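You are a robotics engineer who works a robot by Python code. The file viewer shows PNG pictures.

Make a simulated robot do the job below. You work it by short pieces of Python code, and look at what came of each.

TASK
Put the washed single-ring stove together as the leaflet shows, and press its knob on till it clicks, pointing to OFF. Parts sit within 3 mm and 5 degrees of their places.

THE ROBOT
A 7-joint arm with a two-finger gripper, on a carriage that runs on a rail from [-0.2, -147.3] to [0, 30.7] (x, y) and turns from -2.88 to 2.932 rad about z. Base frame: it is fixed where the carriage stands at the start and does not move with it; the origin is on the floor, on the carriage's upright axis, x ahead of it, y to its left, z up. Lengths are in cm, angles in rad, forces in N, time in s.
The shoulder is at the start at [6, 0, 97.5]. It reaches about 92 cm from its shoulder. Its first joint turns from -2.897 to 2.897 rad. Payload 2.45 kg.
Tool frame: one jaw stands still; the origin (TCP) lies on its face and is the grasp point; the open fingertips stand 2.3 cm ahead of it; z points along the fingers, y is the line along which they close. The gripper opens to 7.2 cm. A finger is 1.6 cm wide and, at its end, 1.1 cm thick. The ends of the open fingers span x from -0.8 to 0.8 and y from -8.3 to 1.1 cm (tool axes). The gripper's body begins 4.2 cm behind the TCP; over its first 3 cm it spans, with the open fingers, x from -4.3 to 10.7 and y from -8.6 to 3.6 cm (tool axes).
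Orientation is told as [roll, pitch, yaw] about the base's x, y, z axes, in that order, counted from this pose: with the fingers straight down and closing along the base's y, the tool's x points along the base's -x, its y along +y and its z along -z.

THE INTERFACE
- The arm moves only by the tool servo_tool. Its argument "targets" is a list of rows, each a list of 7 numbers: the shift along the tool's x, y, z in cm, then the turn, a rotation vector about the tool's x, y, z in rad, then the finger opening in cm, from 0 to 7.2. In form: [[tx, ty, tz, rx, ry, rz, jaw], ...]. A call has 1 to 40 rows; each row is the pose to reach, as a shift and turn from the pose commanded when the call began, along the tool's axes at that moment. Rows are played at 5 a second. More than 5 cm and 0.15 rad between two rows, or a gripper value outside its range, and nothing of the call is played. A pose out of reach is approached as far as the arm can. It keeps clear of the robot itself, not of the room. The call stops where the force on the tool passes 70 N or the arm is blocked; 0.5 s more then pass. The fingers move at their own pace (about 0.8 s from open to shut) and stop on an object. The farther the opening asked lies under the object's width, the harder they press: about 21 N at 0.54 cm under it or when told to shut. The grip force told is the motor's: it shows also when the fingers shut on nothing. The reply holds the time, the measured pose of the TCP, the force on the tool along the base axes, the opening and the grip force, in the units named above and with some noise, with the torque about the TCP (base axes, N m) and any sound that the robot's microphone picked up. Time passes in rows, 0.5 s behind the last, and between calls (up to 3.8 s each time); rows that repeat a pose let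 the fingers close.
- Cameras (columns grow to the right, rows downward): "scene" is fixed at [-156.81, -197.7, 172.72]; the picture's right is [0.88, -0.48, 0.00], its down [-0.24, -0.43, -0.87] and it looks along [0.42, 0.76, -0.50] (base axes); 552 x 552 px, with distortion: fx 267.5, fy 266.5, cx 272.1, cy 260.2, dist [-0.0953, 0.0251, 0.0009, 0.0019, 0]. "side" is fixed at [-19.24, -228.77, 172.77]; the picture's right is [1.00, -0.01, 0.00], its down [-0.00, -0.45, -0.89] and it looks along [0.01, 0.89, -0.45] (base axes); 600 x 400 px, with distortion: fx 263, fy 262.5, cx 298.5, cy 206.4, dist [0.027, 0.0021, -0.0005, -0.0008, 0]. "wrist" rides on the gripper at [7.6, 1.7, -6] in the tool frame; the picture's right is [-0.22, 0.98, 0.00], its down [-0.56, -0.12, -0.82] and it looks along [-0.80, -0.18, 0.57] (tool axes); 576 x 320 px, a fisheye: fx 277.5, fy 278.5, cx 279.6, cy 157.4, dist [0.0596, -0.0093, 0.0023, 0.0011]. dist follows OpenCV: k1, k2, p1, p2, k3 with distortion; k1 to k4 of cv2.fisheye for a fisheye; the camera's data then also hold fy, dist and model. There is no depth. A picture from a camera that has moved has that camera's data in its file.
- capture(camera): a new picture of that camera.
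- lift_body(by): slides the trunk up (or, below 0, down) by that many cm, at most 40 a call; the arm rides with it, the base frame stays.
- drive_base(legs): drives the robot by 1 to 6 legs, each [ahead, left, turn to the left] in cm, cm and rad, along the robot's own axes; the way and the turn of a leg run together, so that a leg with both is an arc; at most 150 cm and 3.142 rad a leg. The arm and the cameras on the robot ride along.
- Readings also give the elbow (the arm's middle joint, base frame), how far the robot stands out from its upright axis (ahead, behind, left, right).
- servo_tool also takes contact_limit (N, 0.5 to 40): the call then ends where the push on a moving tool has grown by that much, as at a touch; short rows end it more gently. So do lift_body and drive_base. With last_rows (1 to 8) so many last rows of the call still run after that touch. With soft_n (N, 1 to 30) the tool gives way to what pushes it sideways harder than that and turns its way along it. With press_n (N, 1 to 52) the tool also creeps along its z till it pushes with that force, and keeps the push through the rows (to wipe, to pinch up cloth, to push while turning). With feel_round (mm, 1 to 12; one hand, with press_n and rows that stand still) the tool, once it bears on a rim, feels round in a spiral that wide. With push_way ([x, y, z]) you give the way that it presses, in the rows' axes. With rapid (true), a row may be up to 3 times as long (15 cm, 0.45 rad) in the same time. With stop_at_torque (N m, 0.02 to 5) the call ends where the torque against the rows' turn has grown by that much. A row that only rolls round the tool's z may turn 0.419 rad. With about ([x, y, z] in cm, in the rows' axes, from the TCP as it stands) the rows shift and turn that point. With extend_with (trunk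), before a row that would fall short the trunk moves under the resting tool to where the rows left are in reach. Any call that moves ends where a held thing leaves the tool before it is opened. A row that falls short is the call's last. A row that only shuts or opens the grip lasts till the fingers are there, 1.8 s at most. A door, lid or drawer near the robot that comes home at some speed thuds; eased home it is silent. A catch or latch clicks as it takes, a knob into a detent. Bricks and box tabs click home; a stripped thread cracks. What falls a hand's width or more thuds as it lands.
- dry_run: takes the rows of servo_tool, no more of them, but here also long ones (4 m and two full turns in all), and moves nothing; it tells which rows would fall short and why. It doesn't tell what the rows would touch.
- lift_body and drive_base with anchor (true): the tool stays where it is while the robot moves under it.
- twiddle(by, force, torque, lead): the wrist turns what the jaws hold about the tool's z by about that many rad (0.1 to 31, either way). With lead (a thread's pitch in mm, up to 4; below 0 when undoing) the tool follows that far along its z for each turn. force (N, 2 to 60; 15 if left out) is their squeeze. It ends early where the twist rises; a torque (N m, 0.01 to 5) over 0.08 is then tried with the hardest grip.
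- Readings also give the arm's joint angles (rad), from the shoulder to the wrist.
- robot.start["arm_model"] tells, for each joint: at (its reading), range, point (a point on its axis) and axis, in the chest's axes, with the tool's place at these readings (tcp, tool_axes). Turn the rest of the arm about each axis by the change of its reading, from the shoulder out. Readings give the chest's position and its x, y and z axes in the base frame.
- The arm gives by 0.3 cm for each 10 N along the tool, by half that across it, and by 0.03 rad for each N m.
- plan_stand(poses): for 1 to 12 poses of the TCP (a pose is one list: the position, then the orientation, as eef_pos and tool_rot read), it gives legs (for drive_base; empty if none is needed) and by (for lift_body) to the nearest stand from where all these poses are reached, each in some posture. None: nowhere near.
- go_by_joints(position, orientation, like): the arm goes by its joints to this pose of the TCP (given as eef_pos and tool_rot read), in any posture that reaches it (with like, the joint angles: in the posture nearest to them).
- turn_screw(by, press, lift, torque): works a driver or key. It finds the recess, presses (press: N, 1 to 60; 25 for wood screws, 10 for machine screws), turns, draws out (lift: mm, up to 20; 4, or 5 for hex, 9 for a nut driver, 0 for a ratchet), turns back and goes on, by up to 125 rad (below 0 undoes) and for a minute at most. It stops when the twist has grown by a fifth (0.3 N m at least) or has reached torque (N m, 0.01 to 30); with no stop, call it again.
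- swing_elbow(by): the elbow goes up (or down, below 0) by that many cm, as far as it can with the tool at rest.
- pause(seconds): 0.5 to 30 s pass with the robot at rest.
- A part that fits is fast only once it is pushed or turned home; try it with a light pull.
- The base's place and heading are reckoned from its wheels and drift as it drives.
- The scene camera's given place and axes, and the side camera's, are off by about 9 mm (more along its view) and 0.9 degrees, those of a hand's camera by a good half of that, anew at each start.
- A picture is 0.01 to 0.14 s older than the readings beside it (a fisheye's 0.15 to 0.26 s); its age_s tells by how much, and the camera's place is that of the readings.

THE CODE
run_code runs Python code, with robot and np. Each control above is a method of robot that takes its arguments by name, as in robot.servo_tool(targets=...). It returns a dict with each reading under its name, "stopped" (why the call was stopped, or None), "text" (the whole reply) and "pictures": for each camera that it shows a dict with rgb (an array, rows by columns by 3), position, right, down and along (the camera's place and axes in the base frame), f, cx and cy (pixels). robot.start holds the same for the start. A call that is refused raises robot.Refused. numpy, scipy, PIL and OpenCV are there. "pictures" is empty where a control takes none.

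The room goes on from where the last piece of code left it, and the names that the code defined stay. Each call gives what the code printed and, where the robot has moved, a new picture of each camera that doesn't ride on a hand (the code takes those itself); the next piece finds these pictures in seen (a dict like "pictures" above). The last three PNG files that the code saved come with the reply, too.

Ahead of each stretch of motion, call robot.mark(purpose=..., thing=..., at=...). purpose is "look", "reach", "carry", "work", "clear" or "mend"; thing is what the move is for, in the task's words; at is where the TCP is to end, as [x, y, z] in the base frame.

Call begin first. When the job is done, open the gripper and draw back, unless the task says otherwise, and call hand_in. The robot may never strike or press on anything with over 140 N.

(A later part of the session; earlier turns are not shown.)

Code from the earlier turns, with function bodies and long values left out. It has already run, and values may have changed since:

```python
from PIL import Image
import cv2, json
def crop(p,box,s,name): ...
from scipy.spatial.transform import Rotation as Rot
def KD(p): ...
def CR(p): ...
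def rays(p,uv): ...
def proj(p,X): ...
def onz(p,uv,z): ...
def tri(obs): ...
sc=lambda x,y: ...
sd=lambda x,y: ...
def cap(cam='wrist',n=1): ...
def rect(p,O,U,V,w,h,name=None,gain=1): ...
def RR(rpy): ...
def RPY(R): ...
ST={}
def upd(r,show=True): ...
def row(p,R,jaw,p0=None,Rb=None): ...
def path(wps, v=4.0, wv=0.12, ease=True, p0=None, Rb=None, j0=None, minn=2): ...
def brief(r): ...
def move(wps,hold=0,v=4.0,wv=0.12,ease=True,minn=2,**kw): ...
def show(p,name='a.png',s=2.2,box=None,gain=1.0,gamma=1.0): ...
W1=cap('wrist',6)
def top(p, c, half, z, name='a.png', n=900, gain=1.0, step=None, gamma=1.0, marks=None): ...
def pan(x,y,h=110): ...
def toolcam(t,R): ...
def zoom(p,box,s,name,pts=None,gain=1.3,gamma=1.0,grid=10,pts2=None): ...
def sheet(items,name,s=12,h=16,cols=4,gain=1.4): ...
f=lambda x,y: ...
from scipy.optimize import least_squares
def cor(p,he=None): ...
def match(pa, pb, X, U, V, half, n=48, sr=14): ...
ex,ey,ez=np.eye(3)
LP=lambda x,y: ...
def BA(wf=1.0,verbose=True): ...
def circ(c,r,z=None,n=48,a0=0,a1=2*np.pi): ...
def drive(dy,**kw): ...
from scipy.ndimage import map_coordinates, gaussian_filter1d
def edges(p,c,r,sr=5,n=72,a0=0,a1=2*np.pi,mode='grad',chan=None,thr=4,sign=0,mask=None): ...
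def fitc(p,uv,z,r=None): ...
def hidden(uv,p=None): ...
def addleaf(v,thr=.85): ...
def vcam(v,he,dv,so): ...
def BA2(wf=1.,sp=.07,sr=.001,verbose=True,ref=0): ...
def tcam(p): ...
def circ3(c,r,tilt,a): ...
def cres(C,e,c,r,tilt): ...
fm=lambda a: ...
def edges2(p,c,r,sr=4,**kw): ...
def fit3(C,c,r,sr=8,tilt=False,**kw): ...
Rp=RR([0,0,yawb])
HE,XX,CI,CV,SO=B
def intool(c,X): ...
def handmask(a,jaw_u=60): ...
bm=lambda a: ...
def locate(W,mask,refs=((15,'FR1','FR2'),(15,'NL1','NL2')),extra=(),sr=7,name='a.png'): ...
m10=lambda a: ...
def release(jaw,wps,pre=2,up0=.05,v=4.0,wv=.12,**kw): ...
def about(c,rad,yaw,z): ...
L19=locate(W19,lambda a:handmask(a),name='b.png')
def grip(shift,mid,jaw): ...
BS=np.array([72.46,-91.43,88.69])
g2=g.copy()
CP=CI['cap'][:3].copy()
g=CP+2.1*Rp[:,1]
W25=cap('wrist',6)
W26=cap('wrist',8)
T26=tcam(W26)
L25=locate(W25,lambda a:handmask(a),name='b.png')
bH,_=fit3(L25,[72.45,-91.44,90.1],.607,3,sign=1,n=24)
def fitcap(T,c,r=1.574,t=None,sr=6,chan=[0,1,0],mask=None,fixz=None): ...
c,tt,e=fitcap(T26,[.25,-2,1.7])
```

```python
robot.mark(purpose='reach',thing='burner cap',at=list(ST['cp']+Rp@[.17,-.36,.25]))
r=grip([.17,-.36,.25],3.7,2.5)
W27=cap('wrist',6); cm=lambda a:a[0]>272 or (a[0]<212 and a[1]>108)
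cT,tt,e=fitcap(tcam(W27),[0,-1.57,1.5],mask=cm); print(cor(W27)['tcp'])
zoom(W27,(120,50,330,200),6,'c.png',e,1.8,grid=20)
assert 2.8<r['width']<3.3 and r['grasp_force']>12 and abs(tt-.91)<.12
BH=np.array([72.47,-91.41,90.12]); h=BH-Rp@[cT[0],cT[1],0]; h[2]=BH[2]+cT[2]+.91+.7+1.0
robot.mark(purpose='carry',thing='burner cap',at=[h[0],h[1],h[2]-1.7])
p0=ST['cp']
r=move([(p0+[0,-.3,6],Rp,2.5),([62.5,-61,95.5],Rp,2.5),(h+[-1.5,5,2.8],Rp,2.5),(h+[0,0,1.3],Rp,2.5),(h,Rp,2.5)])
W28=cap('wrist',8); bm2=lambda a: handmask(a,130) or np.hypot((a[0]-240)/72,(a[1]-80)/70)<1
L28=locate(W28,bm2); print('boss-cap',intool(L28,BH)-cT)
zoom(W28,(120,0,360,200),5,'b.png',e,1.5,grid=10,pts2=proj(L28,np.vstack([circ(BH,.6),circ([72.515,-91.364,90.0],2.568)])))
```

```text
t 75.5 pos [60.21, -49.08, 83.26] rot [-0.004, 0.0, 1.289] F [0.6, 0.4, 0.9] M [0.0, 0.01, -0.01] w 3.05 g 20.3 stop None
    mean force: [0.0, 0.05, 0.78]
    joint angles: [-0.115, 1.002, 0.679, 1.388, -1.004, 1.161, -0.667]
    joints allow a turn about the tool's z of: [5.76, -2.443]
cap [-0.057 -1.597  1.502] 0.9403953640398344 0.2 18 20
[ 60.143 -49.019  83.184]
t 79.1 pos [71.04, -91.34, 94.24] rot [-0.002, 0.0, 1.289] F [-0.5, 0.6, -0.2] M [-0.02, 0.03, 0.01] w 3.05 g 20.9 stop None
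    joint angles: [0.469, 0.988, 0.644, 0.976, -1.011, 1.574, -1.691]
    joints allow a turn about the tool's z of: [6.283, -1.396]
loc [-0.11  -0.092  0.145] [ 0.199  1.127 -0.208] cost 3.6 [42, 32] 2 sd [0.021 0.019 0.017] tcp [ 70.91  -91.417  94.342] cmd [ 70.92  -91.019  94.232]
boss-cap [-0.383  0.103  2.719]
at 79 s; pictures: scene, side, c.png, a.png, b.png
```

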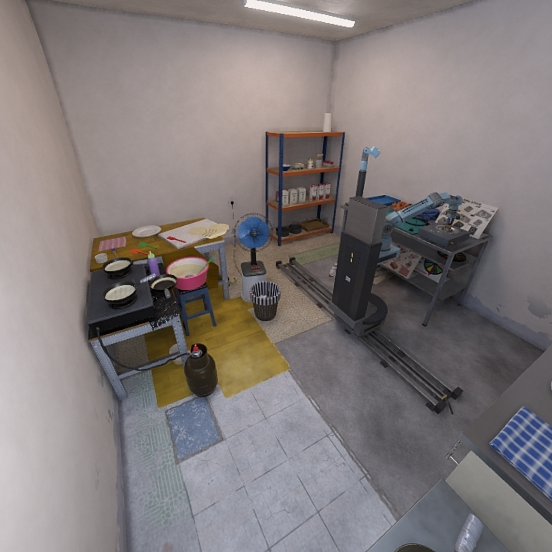

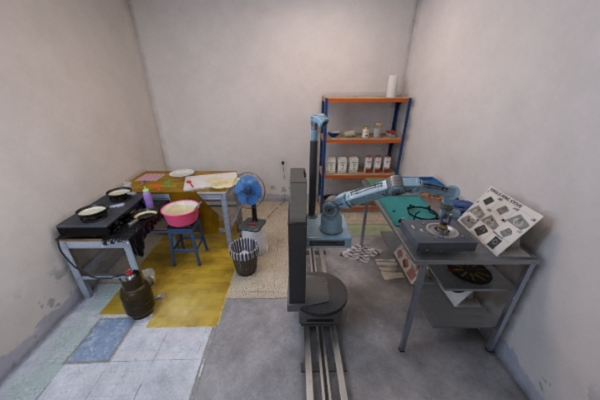

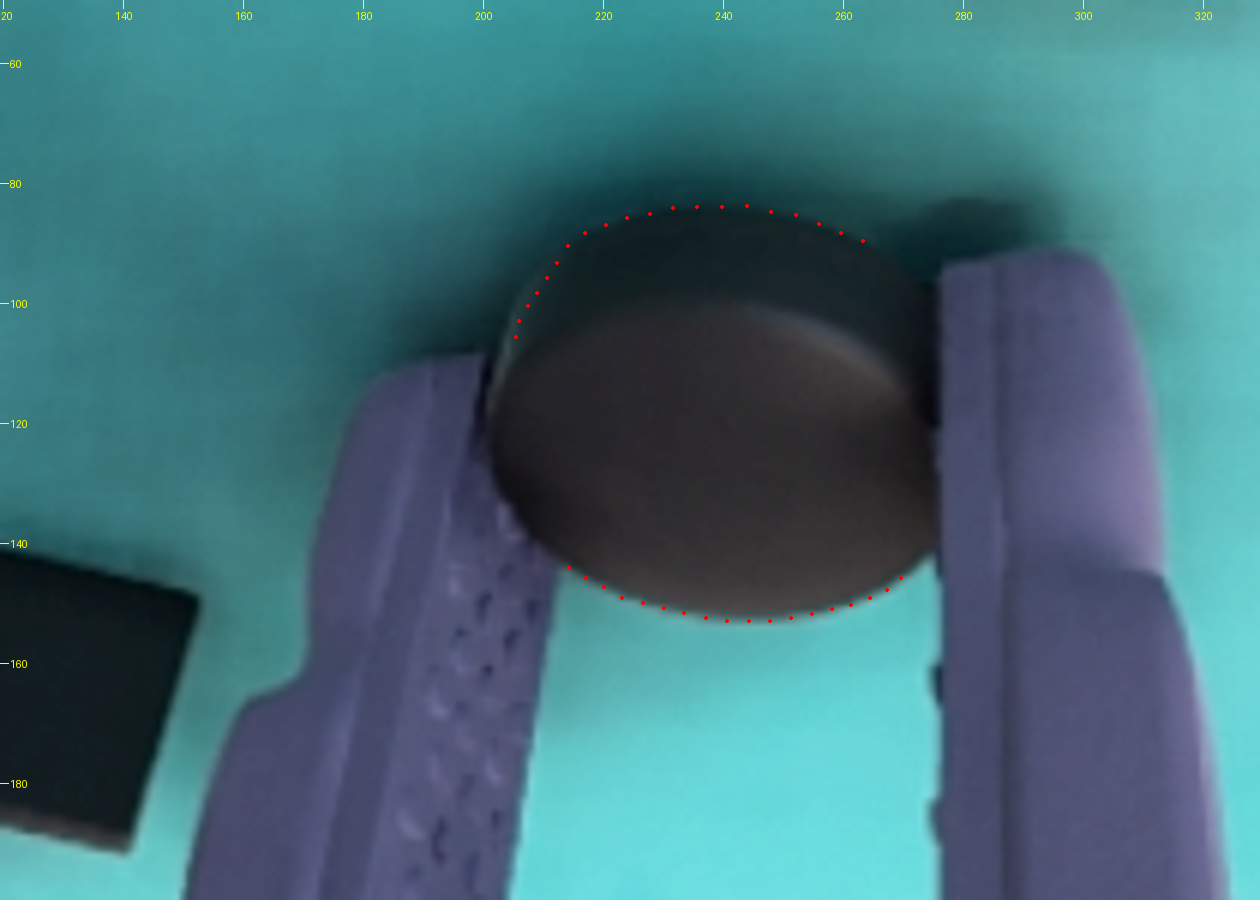

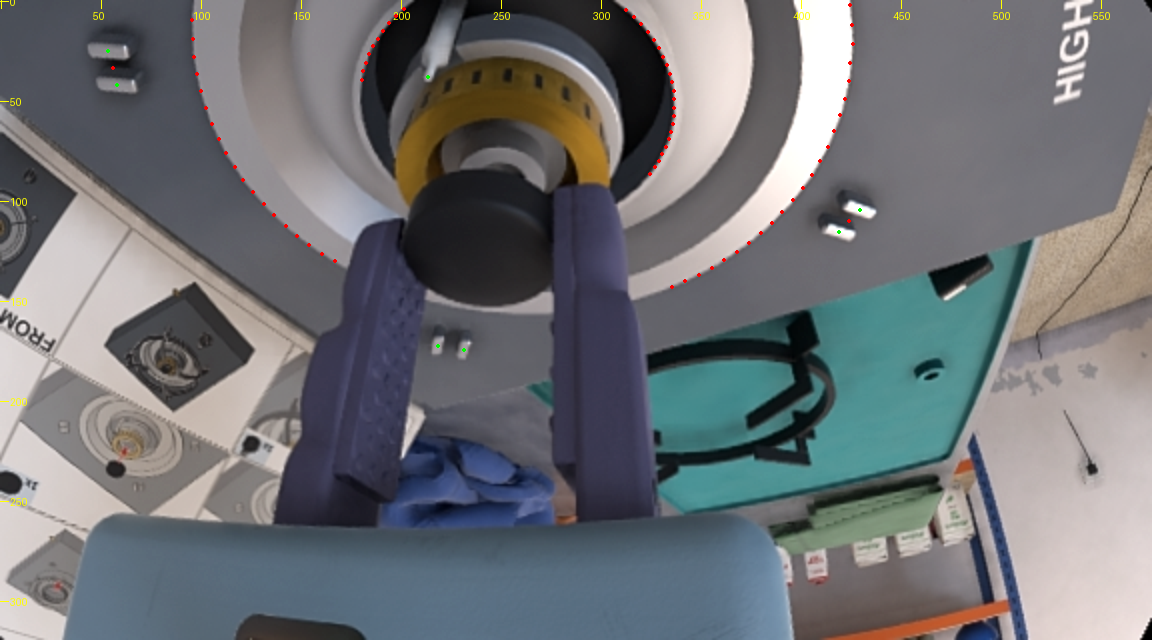

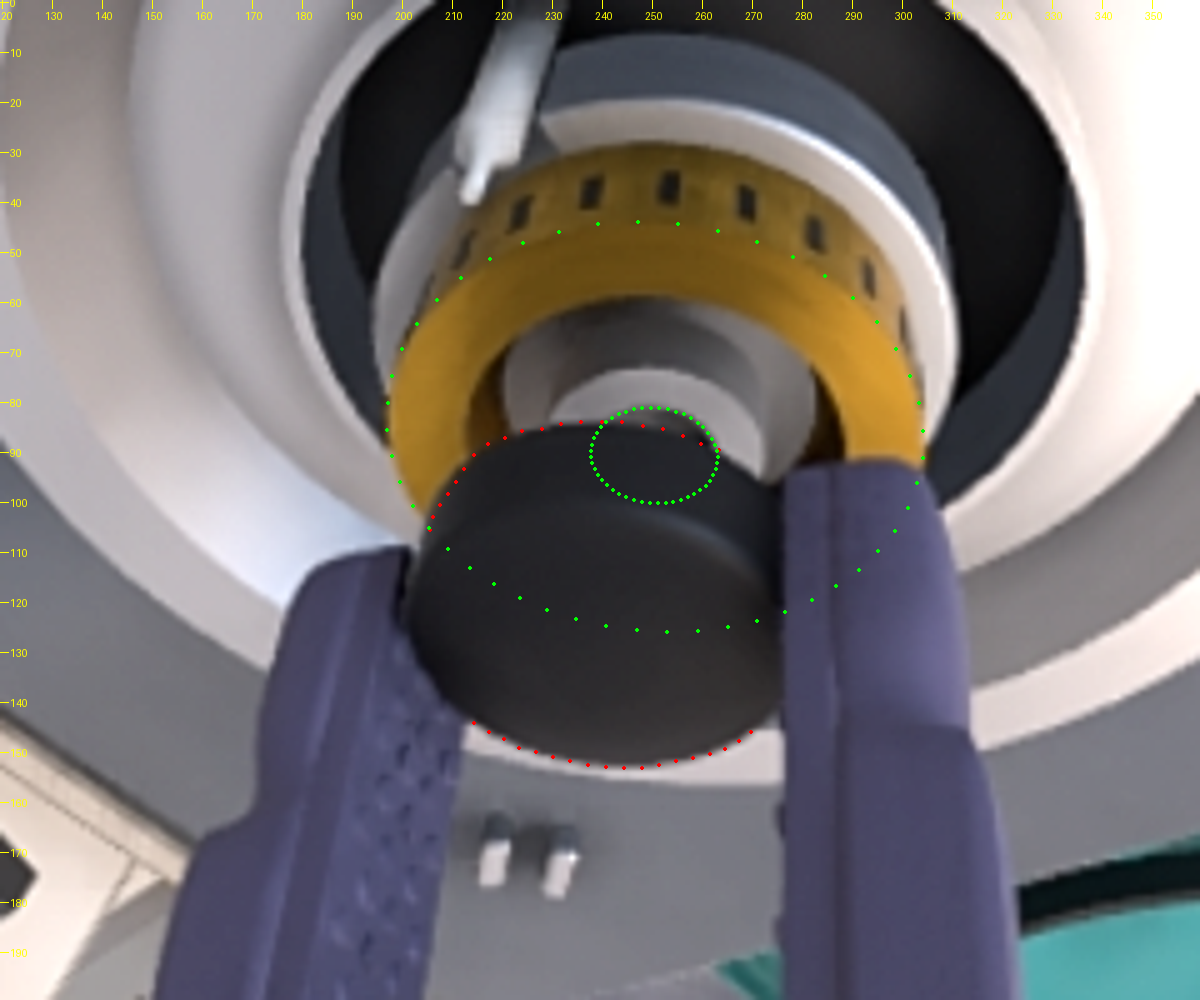

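```python
cm2=lambda a:a[0]>273 or (a[0]<214 and a[1]>105)
cT,tt,e=fitcap(tcam(W28),cT,t=.91,sr=2.5,chan=[1,0,0],mask=cm2); fitcap(tcam(W28),cT,sr=2.5,chan=[1,0,0],mask=cm2)
d=intool(L28,BH)-cT; print(d)
g=BH-Rp@[cT[0],cT[1],0]+[0,.1,0]; g[2]=BH[2]+cT[2]+.91+.7+.3
r=move([(g,Rp,2.5)],v=.3,ease=False,minn=3)
W29=cap('wrist',6); L29=locate(W29,bm2,name=None); d=intool(L29,BH)-cT; print('boss-cap',d)
```

```text
cap [ 0.038 -1.582  1.426] 0.91 0.22 18 22
cap [ 0.208 -1.489  1.299] 0.8034059936202564 0.18 18 22
[-0.478  0.088  2.795]
t 80.0 pos [70.95, -90.98, 93.52] rot [-0.002, 0.0, 1.291] F [-0.4, 0.3, -0.4] M [0.01, 0.03, 0.0] w 3.05 g 20.5 stop None
    joint angles: [0.469, 0.995, 0.644, 0.993, -1.005, 1.552, -1.672]
    joints allow a turn about the tool's z of: [6.283, -1.396]
loc [ 0.014 -0.192  0.121] [-0.713 -0.294  0.02 ] cost 3.6 [43, 33] 2 sd [0.017 0.019 0.015] tcp [ 70.993 -91.104  93.589] cmd [ 70.962 -90.832  93.456]
boss-cap [-0.154  0.086  2.041]
at 80 s; pictures: scene, side
```

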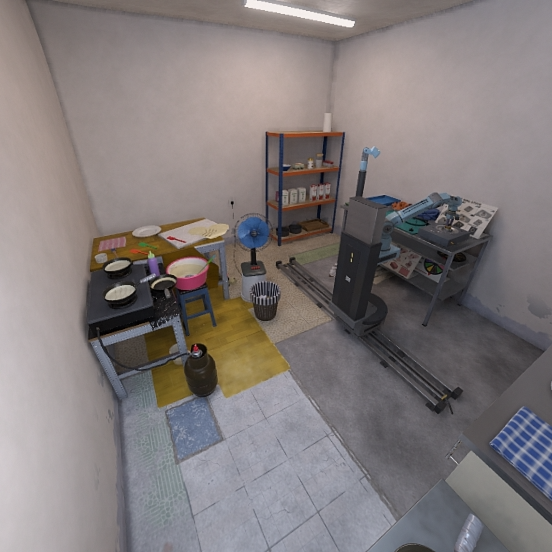

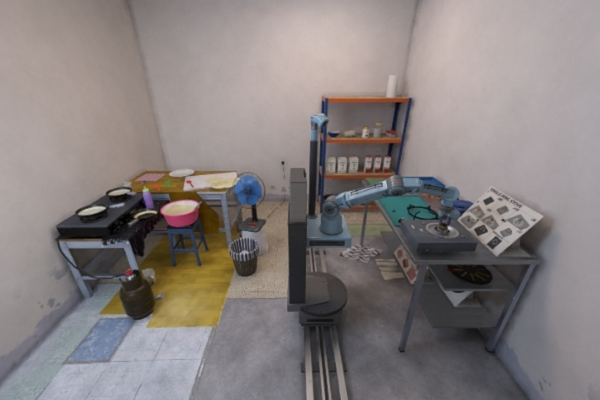

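```python
g=ST['cp']+Rp@[-.15,.06,.15]; g2=g.copy(); g2[2]=92.05
r=move([(g,Rp,2.5),(g2,Rp,2.5)],v=.2,ease=False,contact_limit=4)
W30=cap('wrist',8); c_,tt,e=fitcap(tcam(W30),cT,t=.91,sr=3,chan=[1,0,0],mask=cm2)
L30=locate(W30,bm2); print('boss-cap',intool(L30,BH)-cT)
zoom(W30,(120,0,360,200),5,'b.png',e,1.5,grid=10)
```

```text
t 82.2 pos [70.82, -90.77, 92.55] rot [-0.002, 0.0, 1.289] F [0.5, -0.8, 0.0] M [0.0, -0.01, -0.02] w 3.05 g 20.4 stop stopped in row 8: the force on the tool changed by as much as was asked; the commanded pose now lies on the row's line, as far along as the tool got
    joint angles: [0.469, 1.0, 0.644, 1.012, -1.0, 1.522, -1.649]
    joints allow a turn about the tool's z of: [6.283, -1.396]
    stopped in row 8: the force on the tool changed by as much as was asked; the commanded pose now lies on the row's line, as far along as the tool got
cap [-0.046 -1.585  1.49 ] 0.91 0.16 19 5
loc [-0.042  0.038  0.042] [0.276 0.099 0.073] cost 3.2 [44, 38] 2 sd [0.015 0.016 0.013] tcp [ 70.938 -90.815  92.422] cmd [ 70.82 -90.77  92.55]
boss-cap [ 0.107 -0.052  0.88 ]
at 82 s; pictures: scene, side, a.png, b.png
```

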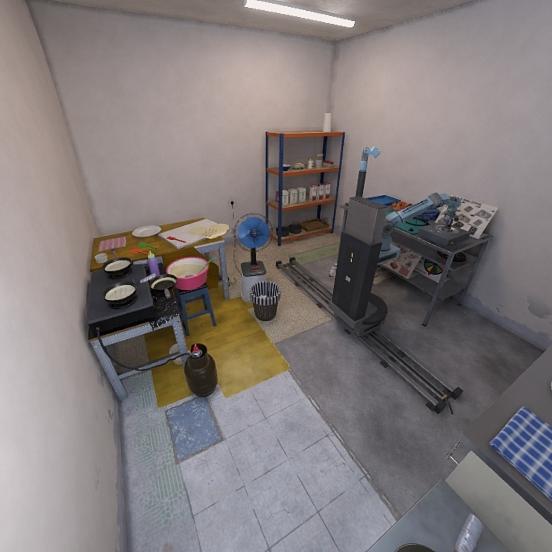

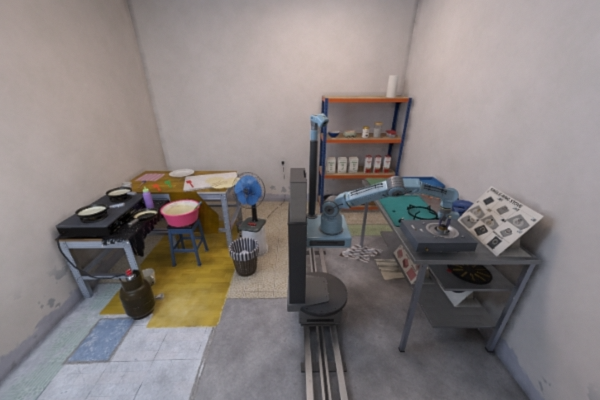

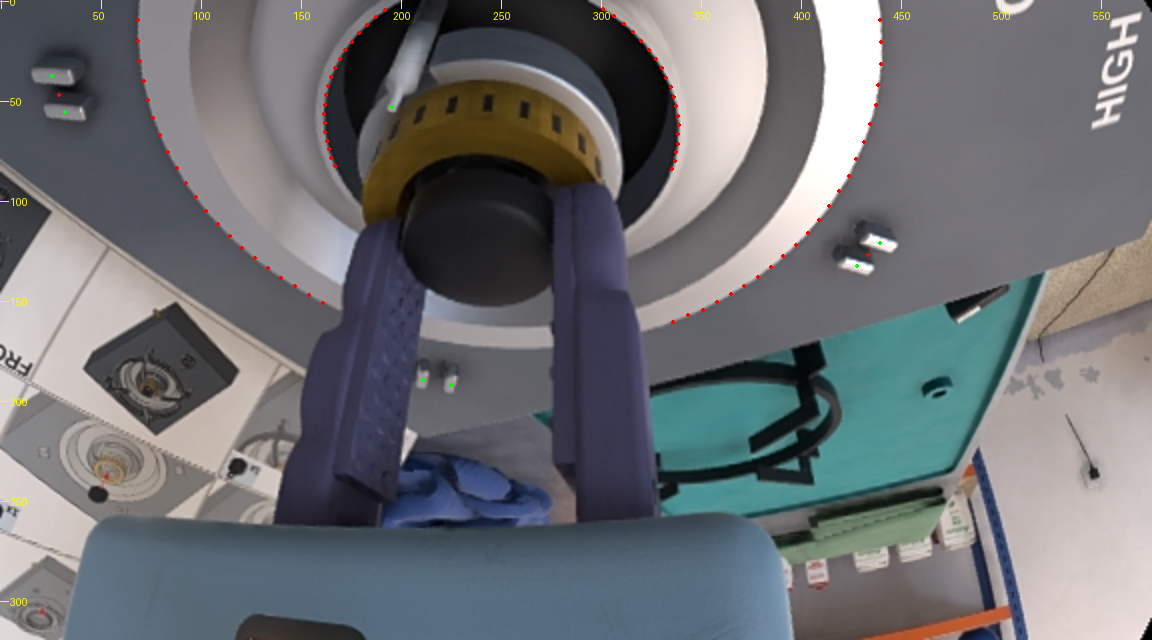

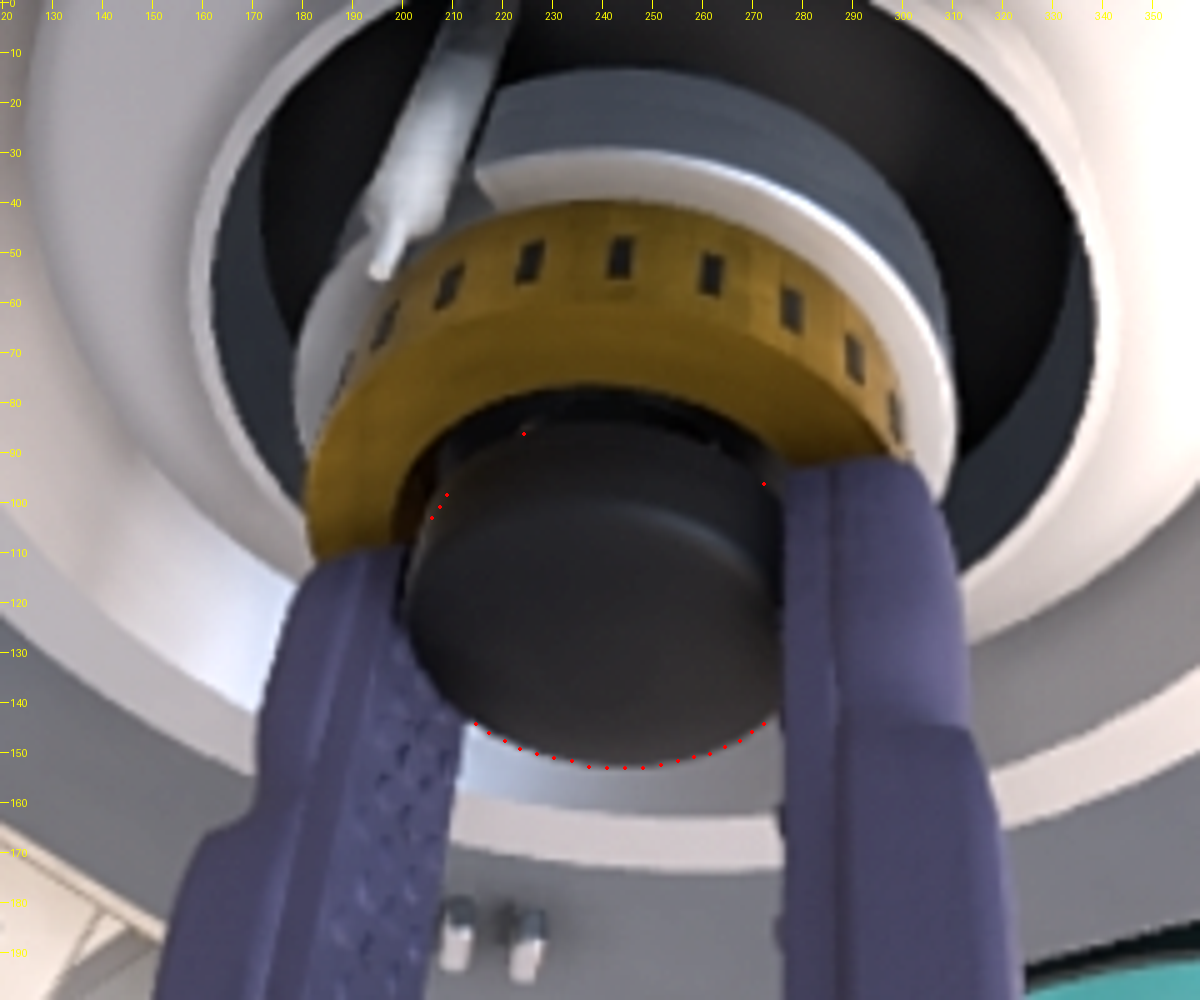

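```python
PN=['t','ai','ao','az0','az1','pi','fi','fo','fz1','ri','ro','rz0','rz1','tf']
PS=np.array([.42,4.5,10.7,4.1,5.17,9.5,10.0,12.1,2.55,9.75,10.25,1.75,2.75,.42])
def boxes(ps):
    t,ai,ao,az0,az1,pi,fi,fo,fz1,ri,ro,rz0,rz1,tf=ps
    return [((ai,-t/2,az0),(ao,t/2,az1)),((pi,-t/2,rz1-.3),(ao,t/2,az0)),((fi,-tf/2,0),(fo,tf/2,fz1))]
NB=[[max(1,int((hi[a]-lo[a])/.4)) for a in range(3)] for lo,hi in boxes(PS)]
def samples(ps):
    Pn=[];Tn=[];N1=[];N2=[];tag=[]
    for k in range(4):
        Rk=Rot.from_rotvec([0,0,k*np.pi/2]).as_matrix()
        for bi,(lo,hi) in enumerate(boxes(ps)):
            for a in range(3):
                b,c=(a+1)%3,(a+2)%3; n=NB[bi][a]
                for sb in (0,1):
                    for sc_ in (0,1):
                        q=np.zeros((n,3)); q[:,a]=lo[a]+(hi[a]-lo[a])*(np.arange(n)+.5)/n; q[:,b]=(lo,hi)[sb][b]; q[:,c]=(lo,hi)[sc_][c]
                        Pn.append(q@Rk.T); Tn+=[Rk[:,a]]*n; N1+=[Rk[:,b]*(2*sb-1)]*n; N2+=[Rk[:,c]*(2*sc_-1)]*n; tag+=[(k,bi)]*n
    a=np.linspace(0,2*np.pi,120,endpoint=False)+.026; u=np.c_[np.cos(a),np.sin(a),0*a]
    for sr_,r_ in ((-1,ps[9]),(1,ps[10])):
        for sz,z in ((-1,ps[11]),(1,ps[12])):
            Pn.append(u*r_+[0,0,z]); Tn+=list(np.cross(ez,u)); N1+=list(u*sr_); N2+=[ez*sz]*120; tag+=[(-1,3)]*120
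    return np.vstack(Pn),np.array(Tn),np.array(N1),np.array(N2),np.array(tag)
def PR(pose): return Rot.from_rotvec([pose[3],pose[4],0]).as_matrix()@Rot.from_rotvec([0,0,pose[5]]).as_matrix()
def smask(c,pose,ps,k=3):
    m=np.zeros((320*k,576*k),np.uint8); R=PR(pose)
    def fill(V): cv2.fillConvexPoly(m,cv2.convexHull(np.round(((proj(c,V@R.T+pose[:3])+.5)*k-.5)).astype(np.int32)),1)
    for j in range(4):
        Rk=Rot.from_rotvec([0,0,j*np.pi/2]).as_matrix()
        for lo,hi in boxes(ps):
            xs=np.linspace(lo[0],hi[0],5)
            for x0,x1 in zip(xs,xs[1:]): fill(np.array([[x,y,z] for x in (x0,x1) for y in (lo[1],hi[1]) for z in (lo[2],hi[2])])@Rk.T)
    for a in np.arange(60)*np.pi/30: fill(np.array([[r_*np.cos(b),r_*np.sin(b),z] for r_ in ps[9:11] for z in ps[11:13] for b in (a,a+np.pi/30)]))
    return m
def sedges(c,pose,ps,mask,sr=3,thr=5):
    Pn,Tn,N1,N2,tag=samples(ps); R=PR(pose); X=Pn@R.T+pose[:3]; v=(c['position']-X)@R
    sil=np.where((v*N1).sum(1)*(v*N2).sum(1)<0)[0]; m=smask(c,pose,ps); A=proj(c,X[sil]); T=proj(c,X[sil]+.02*Tn[sil]@R.T)-A
    N=np.c_[T[:,1],-T[:,0]]; N/=np.linalg.norm(N,axis=1)[:,None]; N*=np.sign(((proj(c,X[sil]+.02*(N1+N2)[sil]@R.T)-A)*N).sum(1))[:,None]
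    g=c['flt'][...,1]; s=np.arange(-sr,sr+.01,.1); out=[]
    for i,a,n in zip(sil,A,N):
        q=a+s[:,None]*n; o=a+np.arange(1,sr+2.1,.7)[:,None]*n
        if min(q.min(),o.min())<1 or max(q[:,0].max(),o[:,0].max())>574 or max(q[:,1].max(),o[:,1].max())>318 or mask(a) or mask(o[-1]): continue
        if m[(o[:,1]*3+1).astype(int),(o[:,0]*3+1).astype(int)].any(): continue
        val=gaussian_filter1d(map_coordinates(g,[q[:,1],q[:,0]],order=1),6,mode='nearest'); d=np.gradient(val)*10; d=d*(val<95); j=d.argmax()
        if d[j]>thr and 2<j<len(s)-3 and val[max(0,j-20):j].min()<62: out.append((i,*q[j],*n))
    return np.array(out)
def sres(c,pose,Pn,E): return ((proj(c,Pn[E[:,0].astype(int)]@PR(pose).T+pose[:3])-E[:,1:3])*E[:,3:5]).sum(1)
def fingers(w):
    T=tcam(W1); polys=[cv2.convexHull(proj(T,[[x,y,z] for x in (-.95,.95) for z,ys in ((2.45,(-.1,1.25)),(0.5,(-.1,1.5)),(-4.2,(-.1,1.6))) for y in ((yy if s>0 else -w-yy) for yy in ys)]).astype(np.float32)) for s in (1,-1)]
    return lambda a:(a[1]>252 and a[0]<400) or any(cv2.pointPolygonTest(p,(float(a[0]),float(a[1])),True)>-3 for p in polys)
mo=fingers(7.2)
SV=[(CV[3],mo),(CV[4],mo),(CV[5],fingers(1.46)),(CV[11],mo),(L19,lambda a:a[0]<332 or a[1]<158-(a[0]-320)*.28),(L25,lambda a:a[0]<332 or a[1]<160-(a[0]-320)*.28)]
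pose=np.array([75.7,-58.7,80.25,0,0,np.radians(38.3)]); dv=np.zeros((len(SV),3))
sh=lambda c,d:{**c,'position':c['position']+d}
for sr in (4,3,2,2):
    ES=[sedges(sh(c,d),pose,PS,m,sr) for (c,m),d in zip(SV,dv)]
    def res(x):
        Pn=samples(x[4:18])[0]; po=np.r_[x[:3],0,0,x[3]]
        return np.concatenate([sres(sh(c,d),po,Pn,E)/.6 for (c,m),E,d in zip(SV,ES,x[18:].reshape(-1,3))]+[(x[4:18]-PS)/.5,x[18:]/.03])
    s=least_squares(res,np.r_[pose[[0,1,2,5]],PS,dv.ravel()],loss='soft_l1',f_scale=.5,max_nfev=12); pose=np.r_[s.x[:3],0,0,s.x[3]]; PS=s.x[4:18]; dv=s.x[18:].reshape(-1,3)
print(pose,np.degrees(pose[5]),dict(zip(PN,PS.round(3).tolist())),np.median(abs(s.fun))*.6,[len(E) for E in ES],dv)
def sshow(c,pose,E,name,box=(0,0,576,320),k=3,gain=1.5):
    m=smask(c,pose,PS,k); im=np.array(zoom(c,(0,0,576,320),k,None,E[:,1:3] if E is not None else None,gain,grid=50)); im[(m>0)&(cv2.erode(m,np.ones((3,3),np.uint8))==0)]=(255,255,0)
    Image.fromarray(im).crop(tuple(k*b for b in box)).save(name)
sshow(sh(CV[3],dv[0]),pose,None,'a.png',(325,10,520,170),6); sshow(sh(CV[11],dv[3]),pose,None,'b.png',(0,0,220,200),5)
```

```text
[ 75.773 -58.766  80.325   0.      0.      0.668] 38.2463916969496 {'t': 0.343, 'ai': 4.549, 'ao': 10.786, 'az0': 4.0, 'az1': 5.074, 'pi': 9.665, 'fi': 10.076, 'fo': 12.178, 'fz1': 2.482, 'ri': 9.504, 'ro': 10.104, 'rz0': 1.365, 'rz1': 2.525, 'tf': 0.348} 0.10366731159598878 [361, 249, 144, 289, 185, 189] [[ 0.033  0.02  -0.033]
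 [ 0.006  0.003 -0.009]
 [ 0.044  0.003  0.   ]
 [-0.059 -0.054 -0.01 ]
 [-0.011 -0.001  0.069]
 [-0.013 -0.003  0.074]]
at 82 s; pictures: a.png, b.png
```

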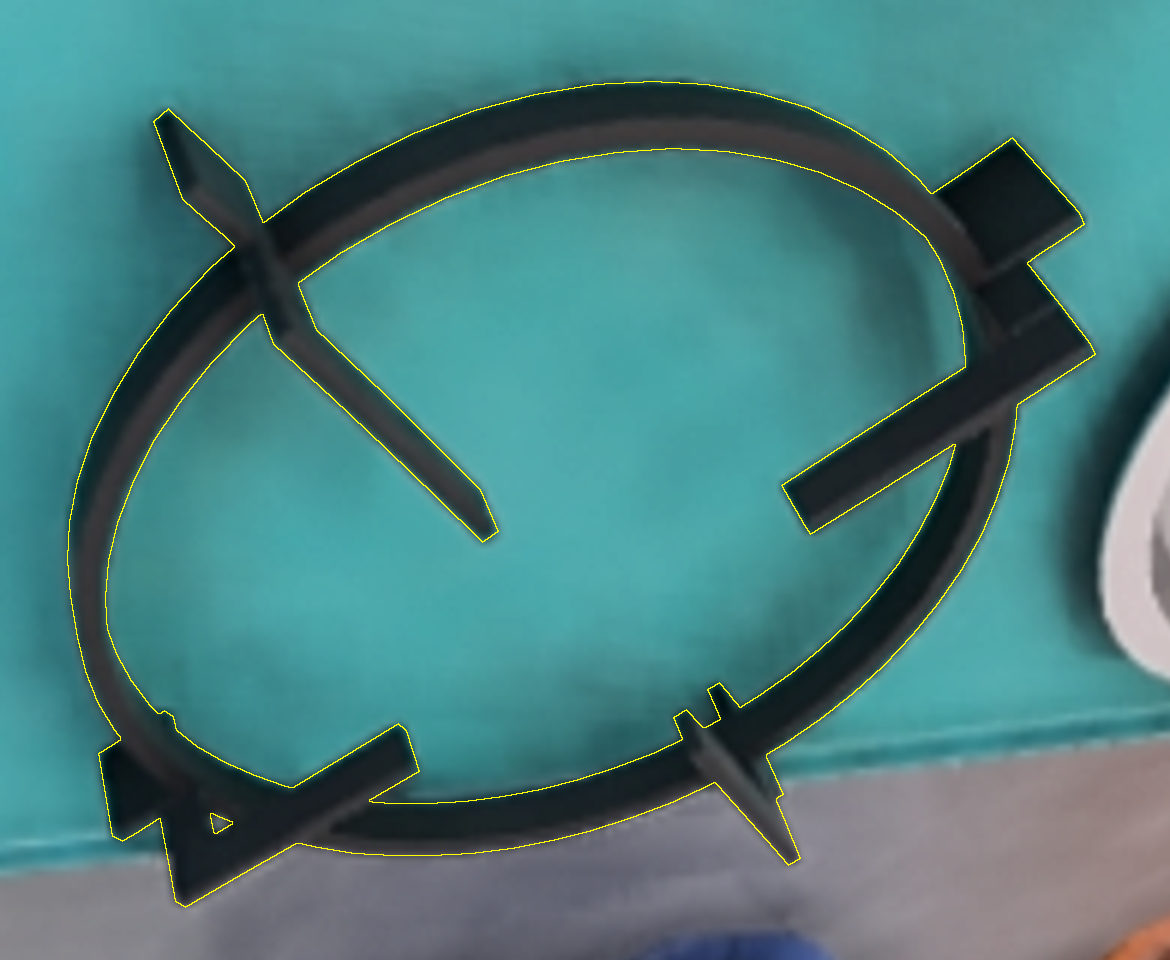

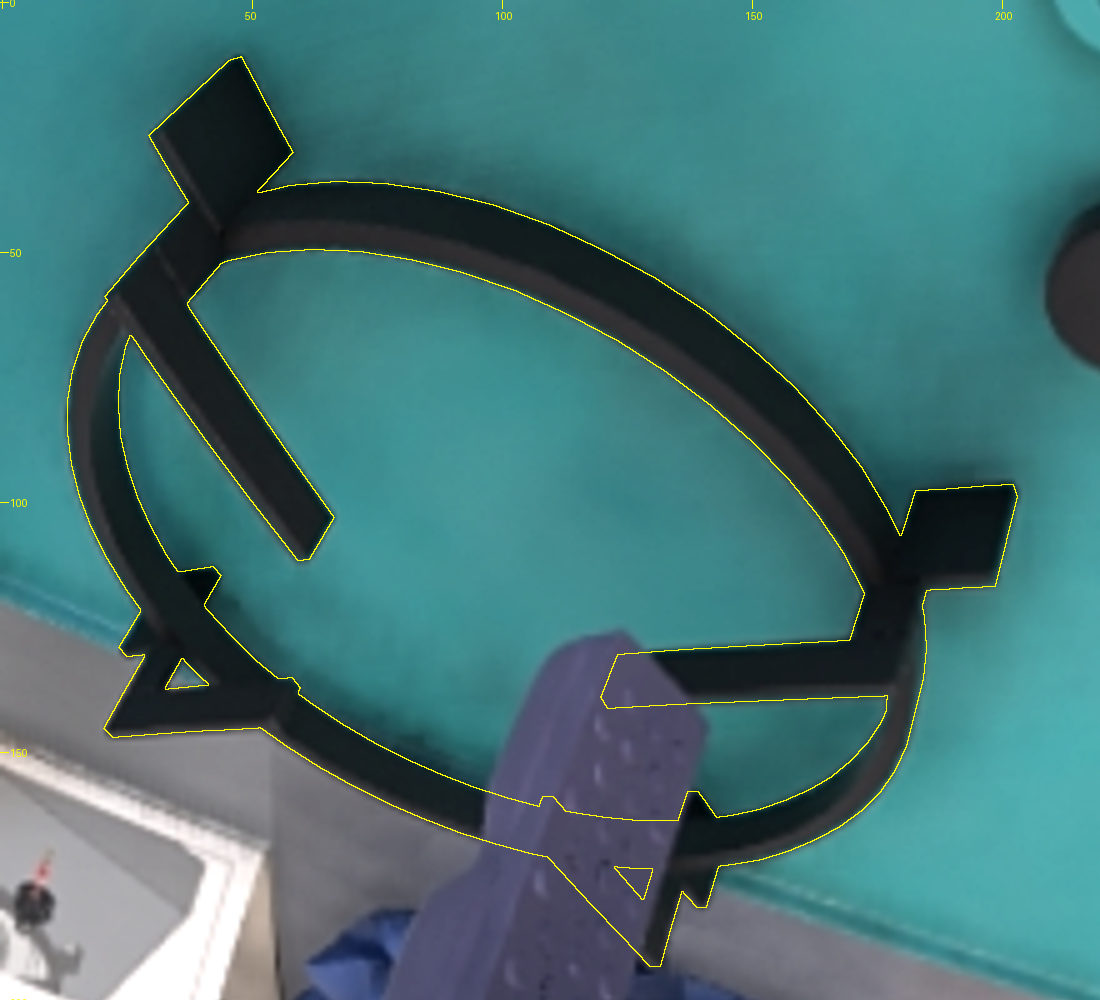

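```python
SUP=pose.copy()
ST['cp']=np.array([g2[0],g2[1],92.4]); ST['cR']=Rp
Rs=RR([0,0,SUP[5]]); g=SUP[:3]+Rs@[5.35,.8,0]; g[2]=85.7
robot.mark(purpose='clear',thing='burner cap',at=list(ST['cp']+[-.4,1,3.6]))
r=release(3.8,[(ST['cp']+[-.4,1,3.6],Rp,3.8)])
W31=cap('wrist',6)
robot.mark(purpose='reach',thing='pan support',at=list(g))
r=move([(g+[0,-7,9],RR([0,0,.78]),1.7),(g+[0,0,4],Rs,1.7),(g+[0,0,2.5],Rs,1.7),(g,Rs,1.7)],v=3)
W32=cap('wrist',8); T32=tcam(W32); C32=cor(W32); print(C32['tcp'],ST['cp'])
def fitsup(c,pose,mask,srs=(8,4,2,2),free=6):
    pose=pose.copy()
    for sr in srs:
        E=sedges(c,pose,PS,mask,sr); Pn=samples(PS)[0]
        s=least_squares(lambda x:sres(c,x,Pn,E),pose,loss='soft_l1',f_scale=.3,x_scale='jac'); pose=s.x
    print('sup',pose[:3],'tilt/yaw deg',np.degrees(pose[3:]),'res %.2f'%np.median(abs(s.fun)),len(E)); return pose,E
po,E=fitsup(C32,SUP,fingers(1.7)); print('in tool',intool(C32,po[:3]),intool(C32,po[:3]+PR(po)@[-5.35,0,4.54])); sshow(C32,po,E,'a.png',k=2)
bm3=lambda a: handmask(a,130) or np.hypot((a[0]-232)/62,(a[1]-50)/60)<1
L31=locate(W31,bm3,name=None); zoom(W31,(120,0,360,200),5,'b.png',proj(L31,circ(BH+[0,0,.88],1.574)),1.5,grid=10);
```

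```text
t 84.3 pos [70.53, -89.79, 96.17] rot [-0.002, 0.0, 1.289] F [0.0, 0.6, -0.6] M [0.02, 0.0, 0.0] w 3.83 g 0.1 stop None
    joint angles: [0.456, 0.948, 0.637, 0.997, -0.993, 1.592, -1.682]
    joints allow a turn about the tool's z of: [6.283, -1.396]
t 87.6 pos [71.02, -61.48, 85.78] rot [0.001, 0.001, 0.669] F [0.0, 0.8, 0.4] M [0.02, 0.02, 0.0] w 1.68 g 0.1 stop None
    joint angles: [-0.002, 1.077, 0.564, 1.037, -0.93, 1.374, -0.534]
    joints allow a turn about the tool's z of: [5.061, -2.443]
[ 71.125 -61.573  85.696] [ 71.076 -61.449  85.7  ]
sup [ 75.832 -58.956  80.336] tilt/yaw deg [-0.091  0.06  38.128] res 0.20 222
in tool [-5.328 -0.852  5.35 ] [ 0.024 -0.843  0.812]
loc [-0.004 -0.037 -0.186] [0.051 0.061 0.454] cost 5.2 [35, 29] 1 sd [0.024 0.026 0.017] tcp [ 70.498 -89.975  96.003] cmd [ 71.076 -61.449  85.7  ]
at 88 s; pictures: scene, side, a.png, b.png
```

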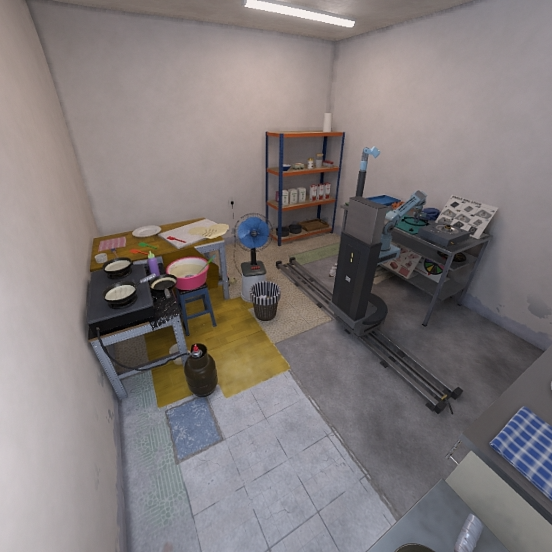

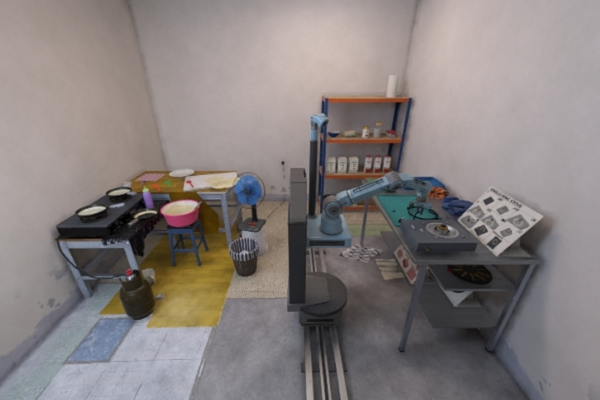

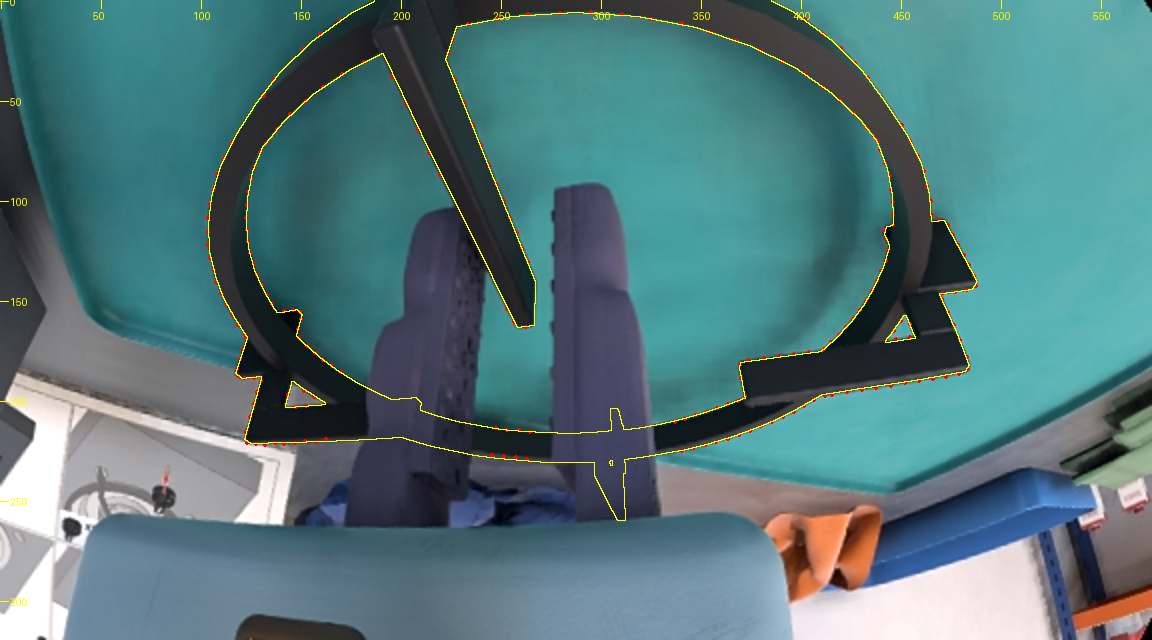

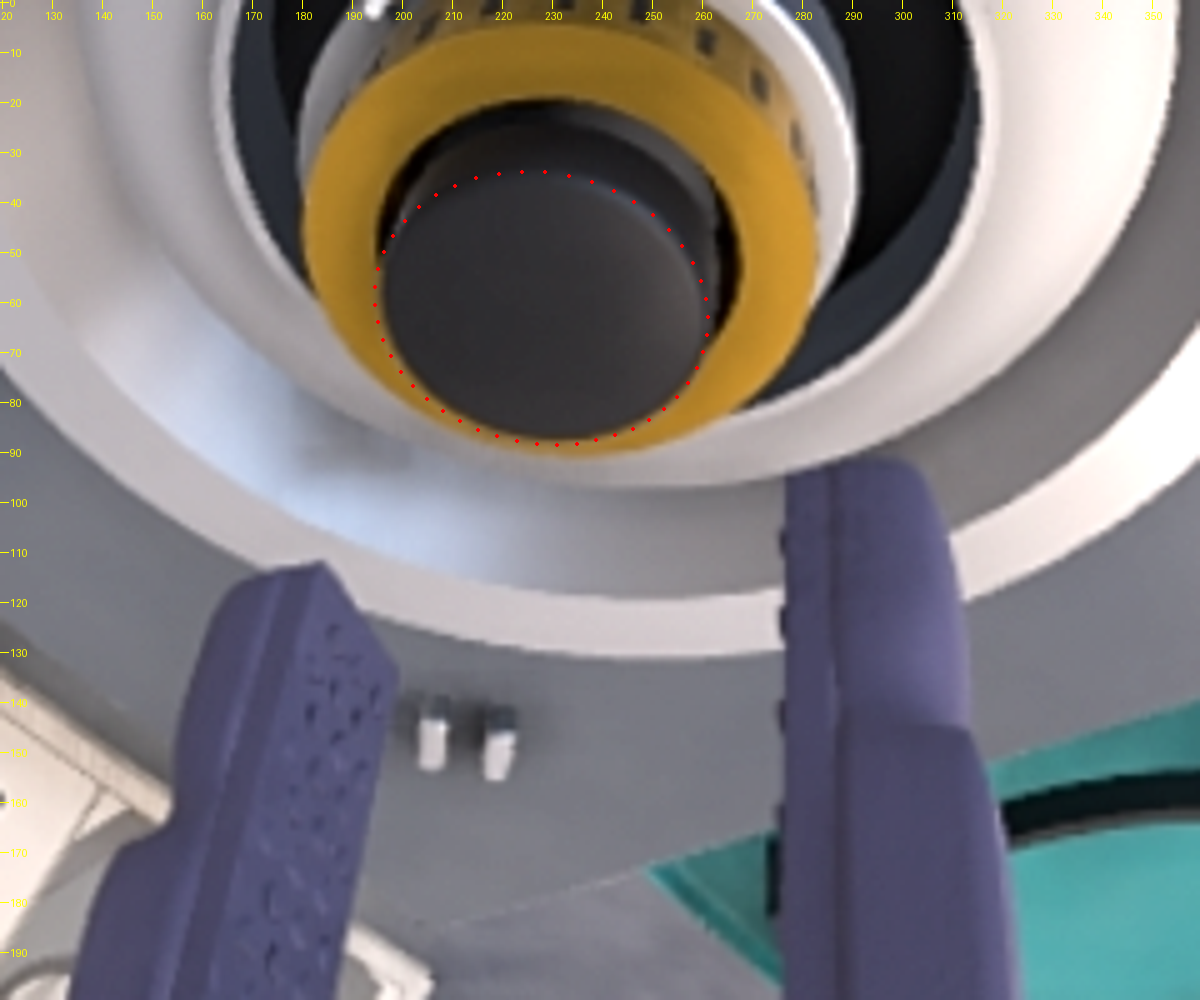

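```python
r=grip([0,-.67,0],.8,0.0)
W33=cap('wrist',6); C33=cor(W33); mf=fingers(.3); po,E=fitsup(C33,po,mf)
robot.mark(purpose='carry',thing='pan support',at=[68.5,-95.1,92.8])
r=move([(ST['cp']+[0,0,2.5],Rs,0)],v=1)
W34=cap('wrist',6); C34=cor(W34); po2,E=fitsup(C34,po+np.r_[C34['tcp']-C33['tcp'],0,0,0],mf,(10,8,4,2,2)); sshow(C34,po2,E,'a.png',k=2); print('in tool',intool(C34,po2[:3]))
```

```text
t 88.7 pos [71.49, -61.86, 85.81] rot [0.001, 0.001, 0.669] F [-0.5, 1.5, 2.7] M [0.03, -0.01, -0.02] w 0.41 g 19.5 stop None
    mean force: [-0.6, 1.29, 2.34]
    joint angles: [0.0, 1.086, 0.56, 1.014, -0.93, 1.388, -0.557]
    joints allow a turn about the tool's z of: [5.061, -2.443]
sup [ 75.632 -58.893  80.329] tilt/yaw deg [-0.053  0.088 38.179] res 0.20 219
t 90.2 pos [71.52, -62.0, 88.31] rot [0.005, 0.007, 0.67] F [0.2, 0.2, -2.8] M [-0.1, 0.16, 0.03] w 0.41 g 19.1 stop None
    joint angles: [-0.005, 1.056, 0.557, 0.99, -0.925, 1.447, -0.597]
    joints allow a turn about the tool's z of: [5.061, -2.443]
sup [ 75.323 -59.227  82.197] tilt/yaw deg [-4.3    5.731 38.243] res 0.20 219
in tool [-4.713 -0.217  6.003]
at 90 s; pictures: scene, side, a.png
```

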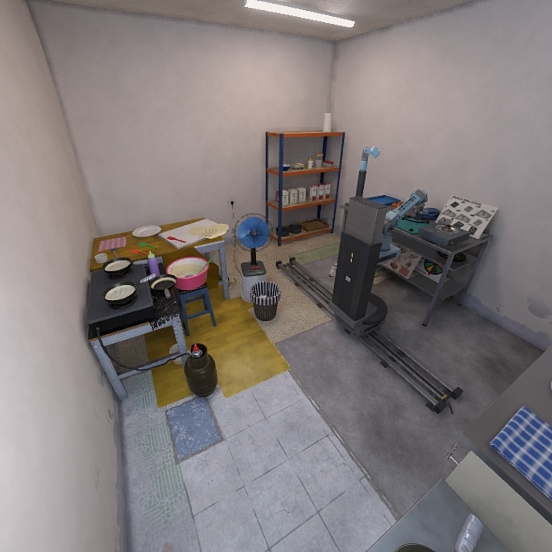

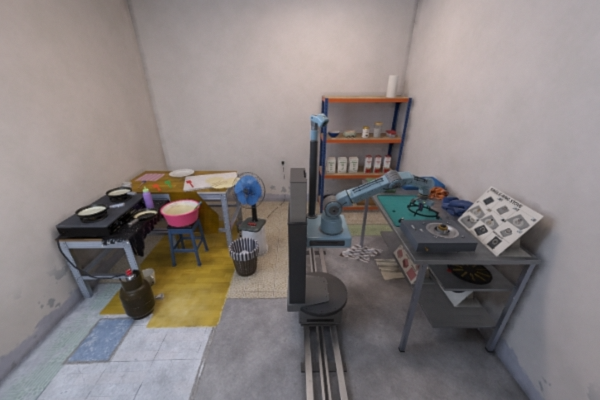

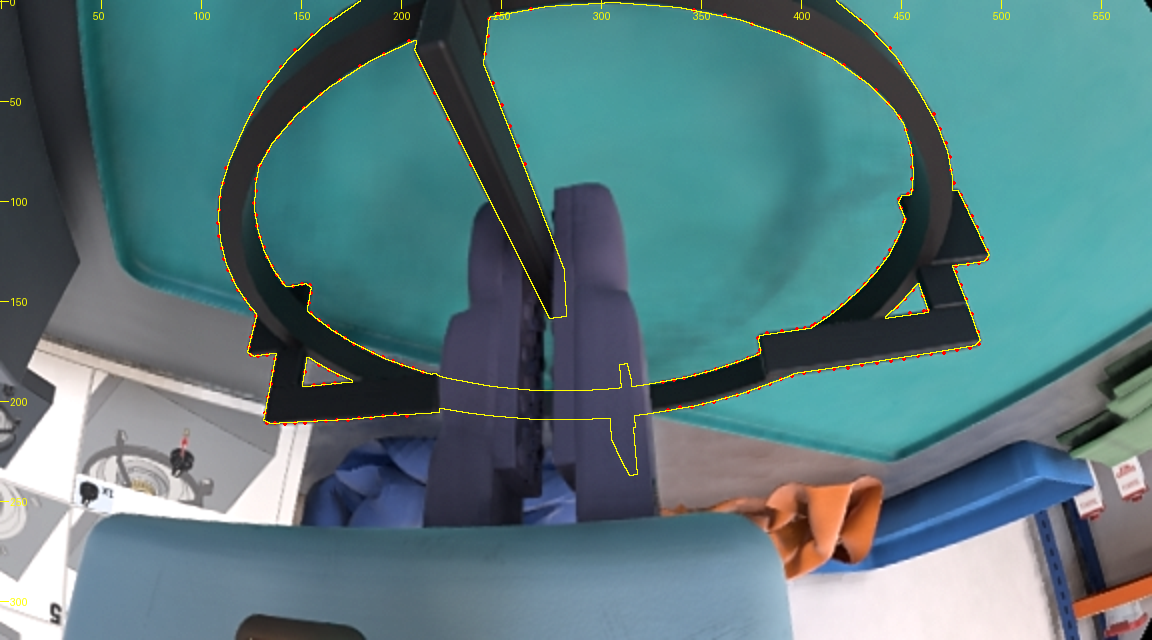

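```python
for i in range(3):
    W35=cap('wrist',3); C35=cor(W35); po2,E=fitsup(C35,po2,mf,(6,3,2)); print('far foot z',(po2[:3]+PR(po2)@[12.15,0,0]),'arm pt',intool(C35,po2[:3]+PR(po2)@[-5.35,0,4.54]))
```

```text
sup [ 75.323 -59.227  82.197] tilt/yaw deg [-4.301  5.73  38.244] res 0.20 218
far foot z [ 84.79  -51.763  80.682] arm pt [ 0.047 -0.21   0.849]
sup [ 75.322 -59.227  82.198] tilt/yaw deg [-4.312  5.729 38.246] res 0.19 216
far foot z [ 84.789 -51.763  80.682] arm pt [ 0.047 -0.209  0.847]
sup [ 75.323 -59.227  82.197] tilt/yaw deg [-4.301  5.735 38.243] res 0.20 218
far foot z [ 84.789 -51.763  80.681] arm pt [ 0.047 -0.209  0.849]
at 90 s; pictures: none, as the robot has not moved
```

```python
Rs2=RR([0,0,np.radians(44.8)])
r=move([(np.array([70.3,-63.5,98.0]),RR([0,0,.72]),0)],v=1.2)
W36=cap('wrist',6); C36=cor(W36)
def guess(c,mask,ths=np.arange(0,50,2)):
    best=None
    for th in np.radians(ths):
        yaw=RPY(c['Rt'])[2]; ax=c['Rt'][:,1]; po=np.r_[0,0,0,ax[:2]*th,yaw]; po[:3]=c['tcp']+c['Rt']@[.05,-.21,.85]-PR(po)@[-5.35,0,4.54]
        m=smask(c,po,PS,1)>0; m[85:,205:332]=0; m[250:]=0; sc=c['flt'][...,1][m].mean()
        if best is None or sc<best[0]: best=(sc,po)
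    return best[1]
po2,E=fitsup(C36,guess(C36,mf),mf,(6,3,2)); sshow(C36,po2,E,'a.png',k=2); print('tilt',np.degrees(np.hypot(*po2[3:5])),'far foot z',(po2[:3]+PR(po2)@[12.15,0,0]),'arm pt',intool(C36,po2[:3]+PR(po2)@[-5.35,0,4.54]))
```

```text
t 92.6 pos [70.27, -63.55, 98.04] rot [0.005, 0.001, 0.722] F [-0.2, 0.8, -2.9] M [-0.08, 0.15, 0.01] w 0.41 g 19.1 stop None
    joint angles: [0.01, 0.918, 0.546, 0.953, -0.923, 1.637, -0.78]
    joints allow a turn about the tool's z of: [5.236, -2.269]
sup [ 73.792 -60.801  91.8  ] tilt/yaw deg [-6.286  7.533 41.224] res 0.20 214
tilt 9.811058064471668 far foot z [ 82.794 -52.908  89.73 ] arm pt [ 0.049 -0.207  0.865]
at 93 s; pictures: scene, side, a.png
```

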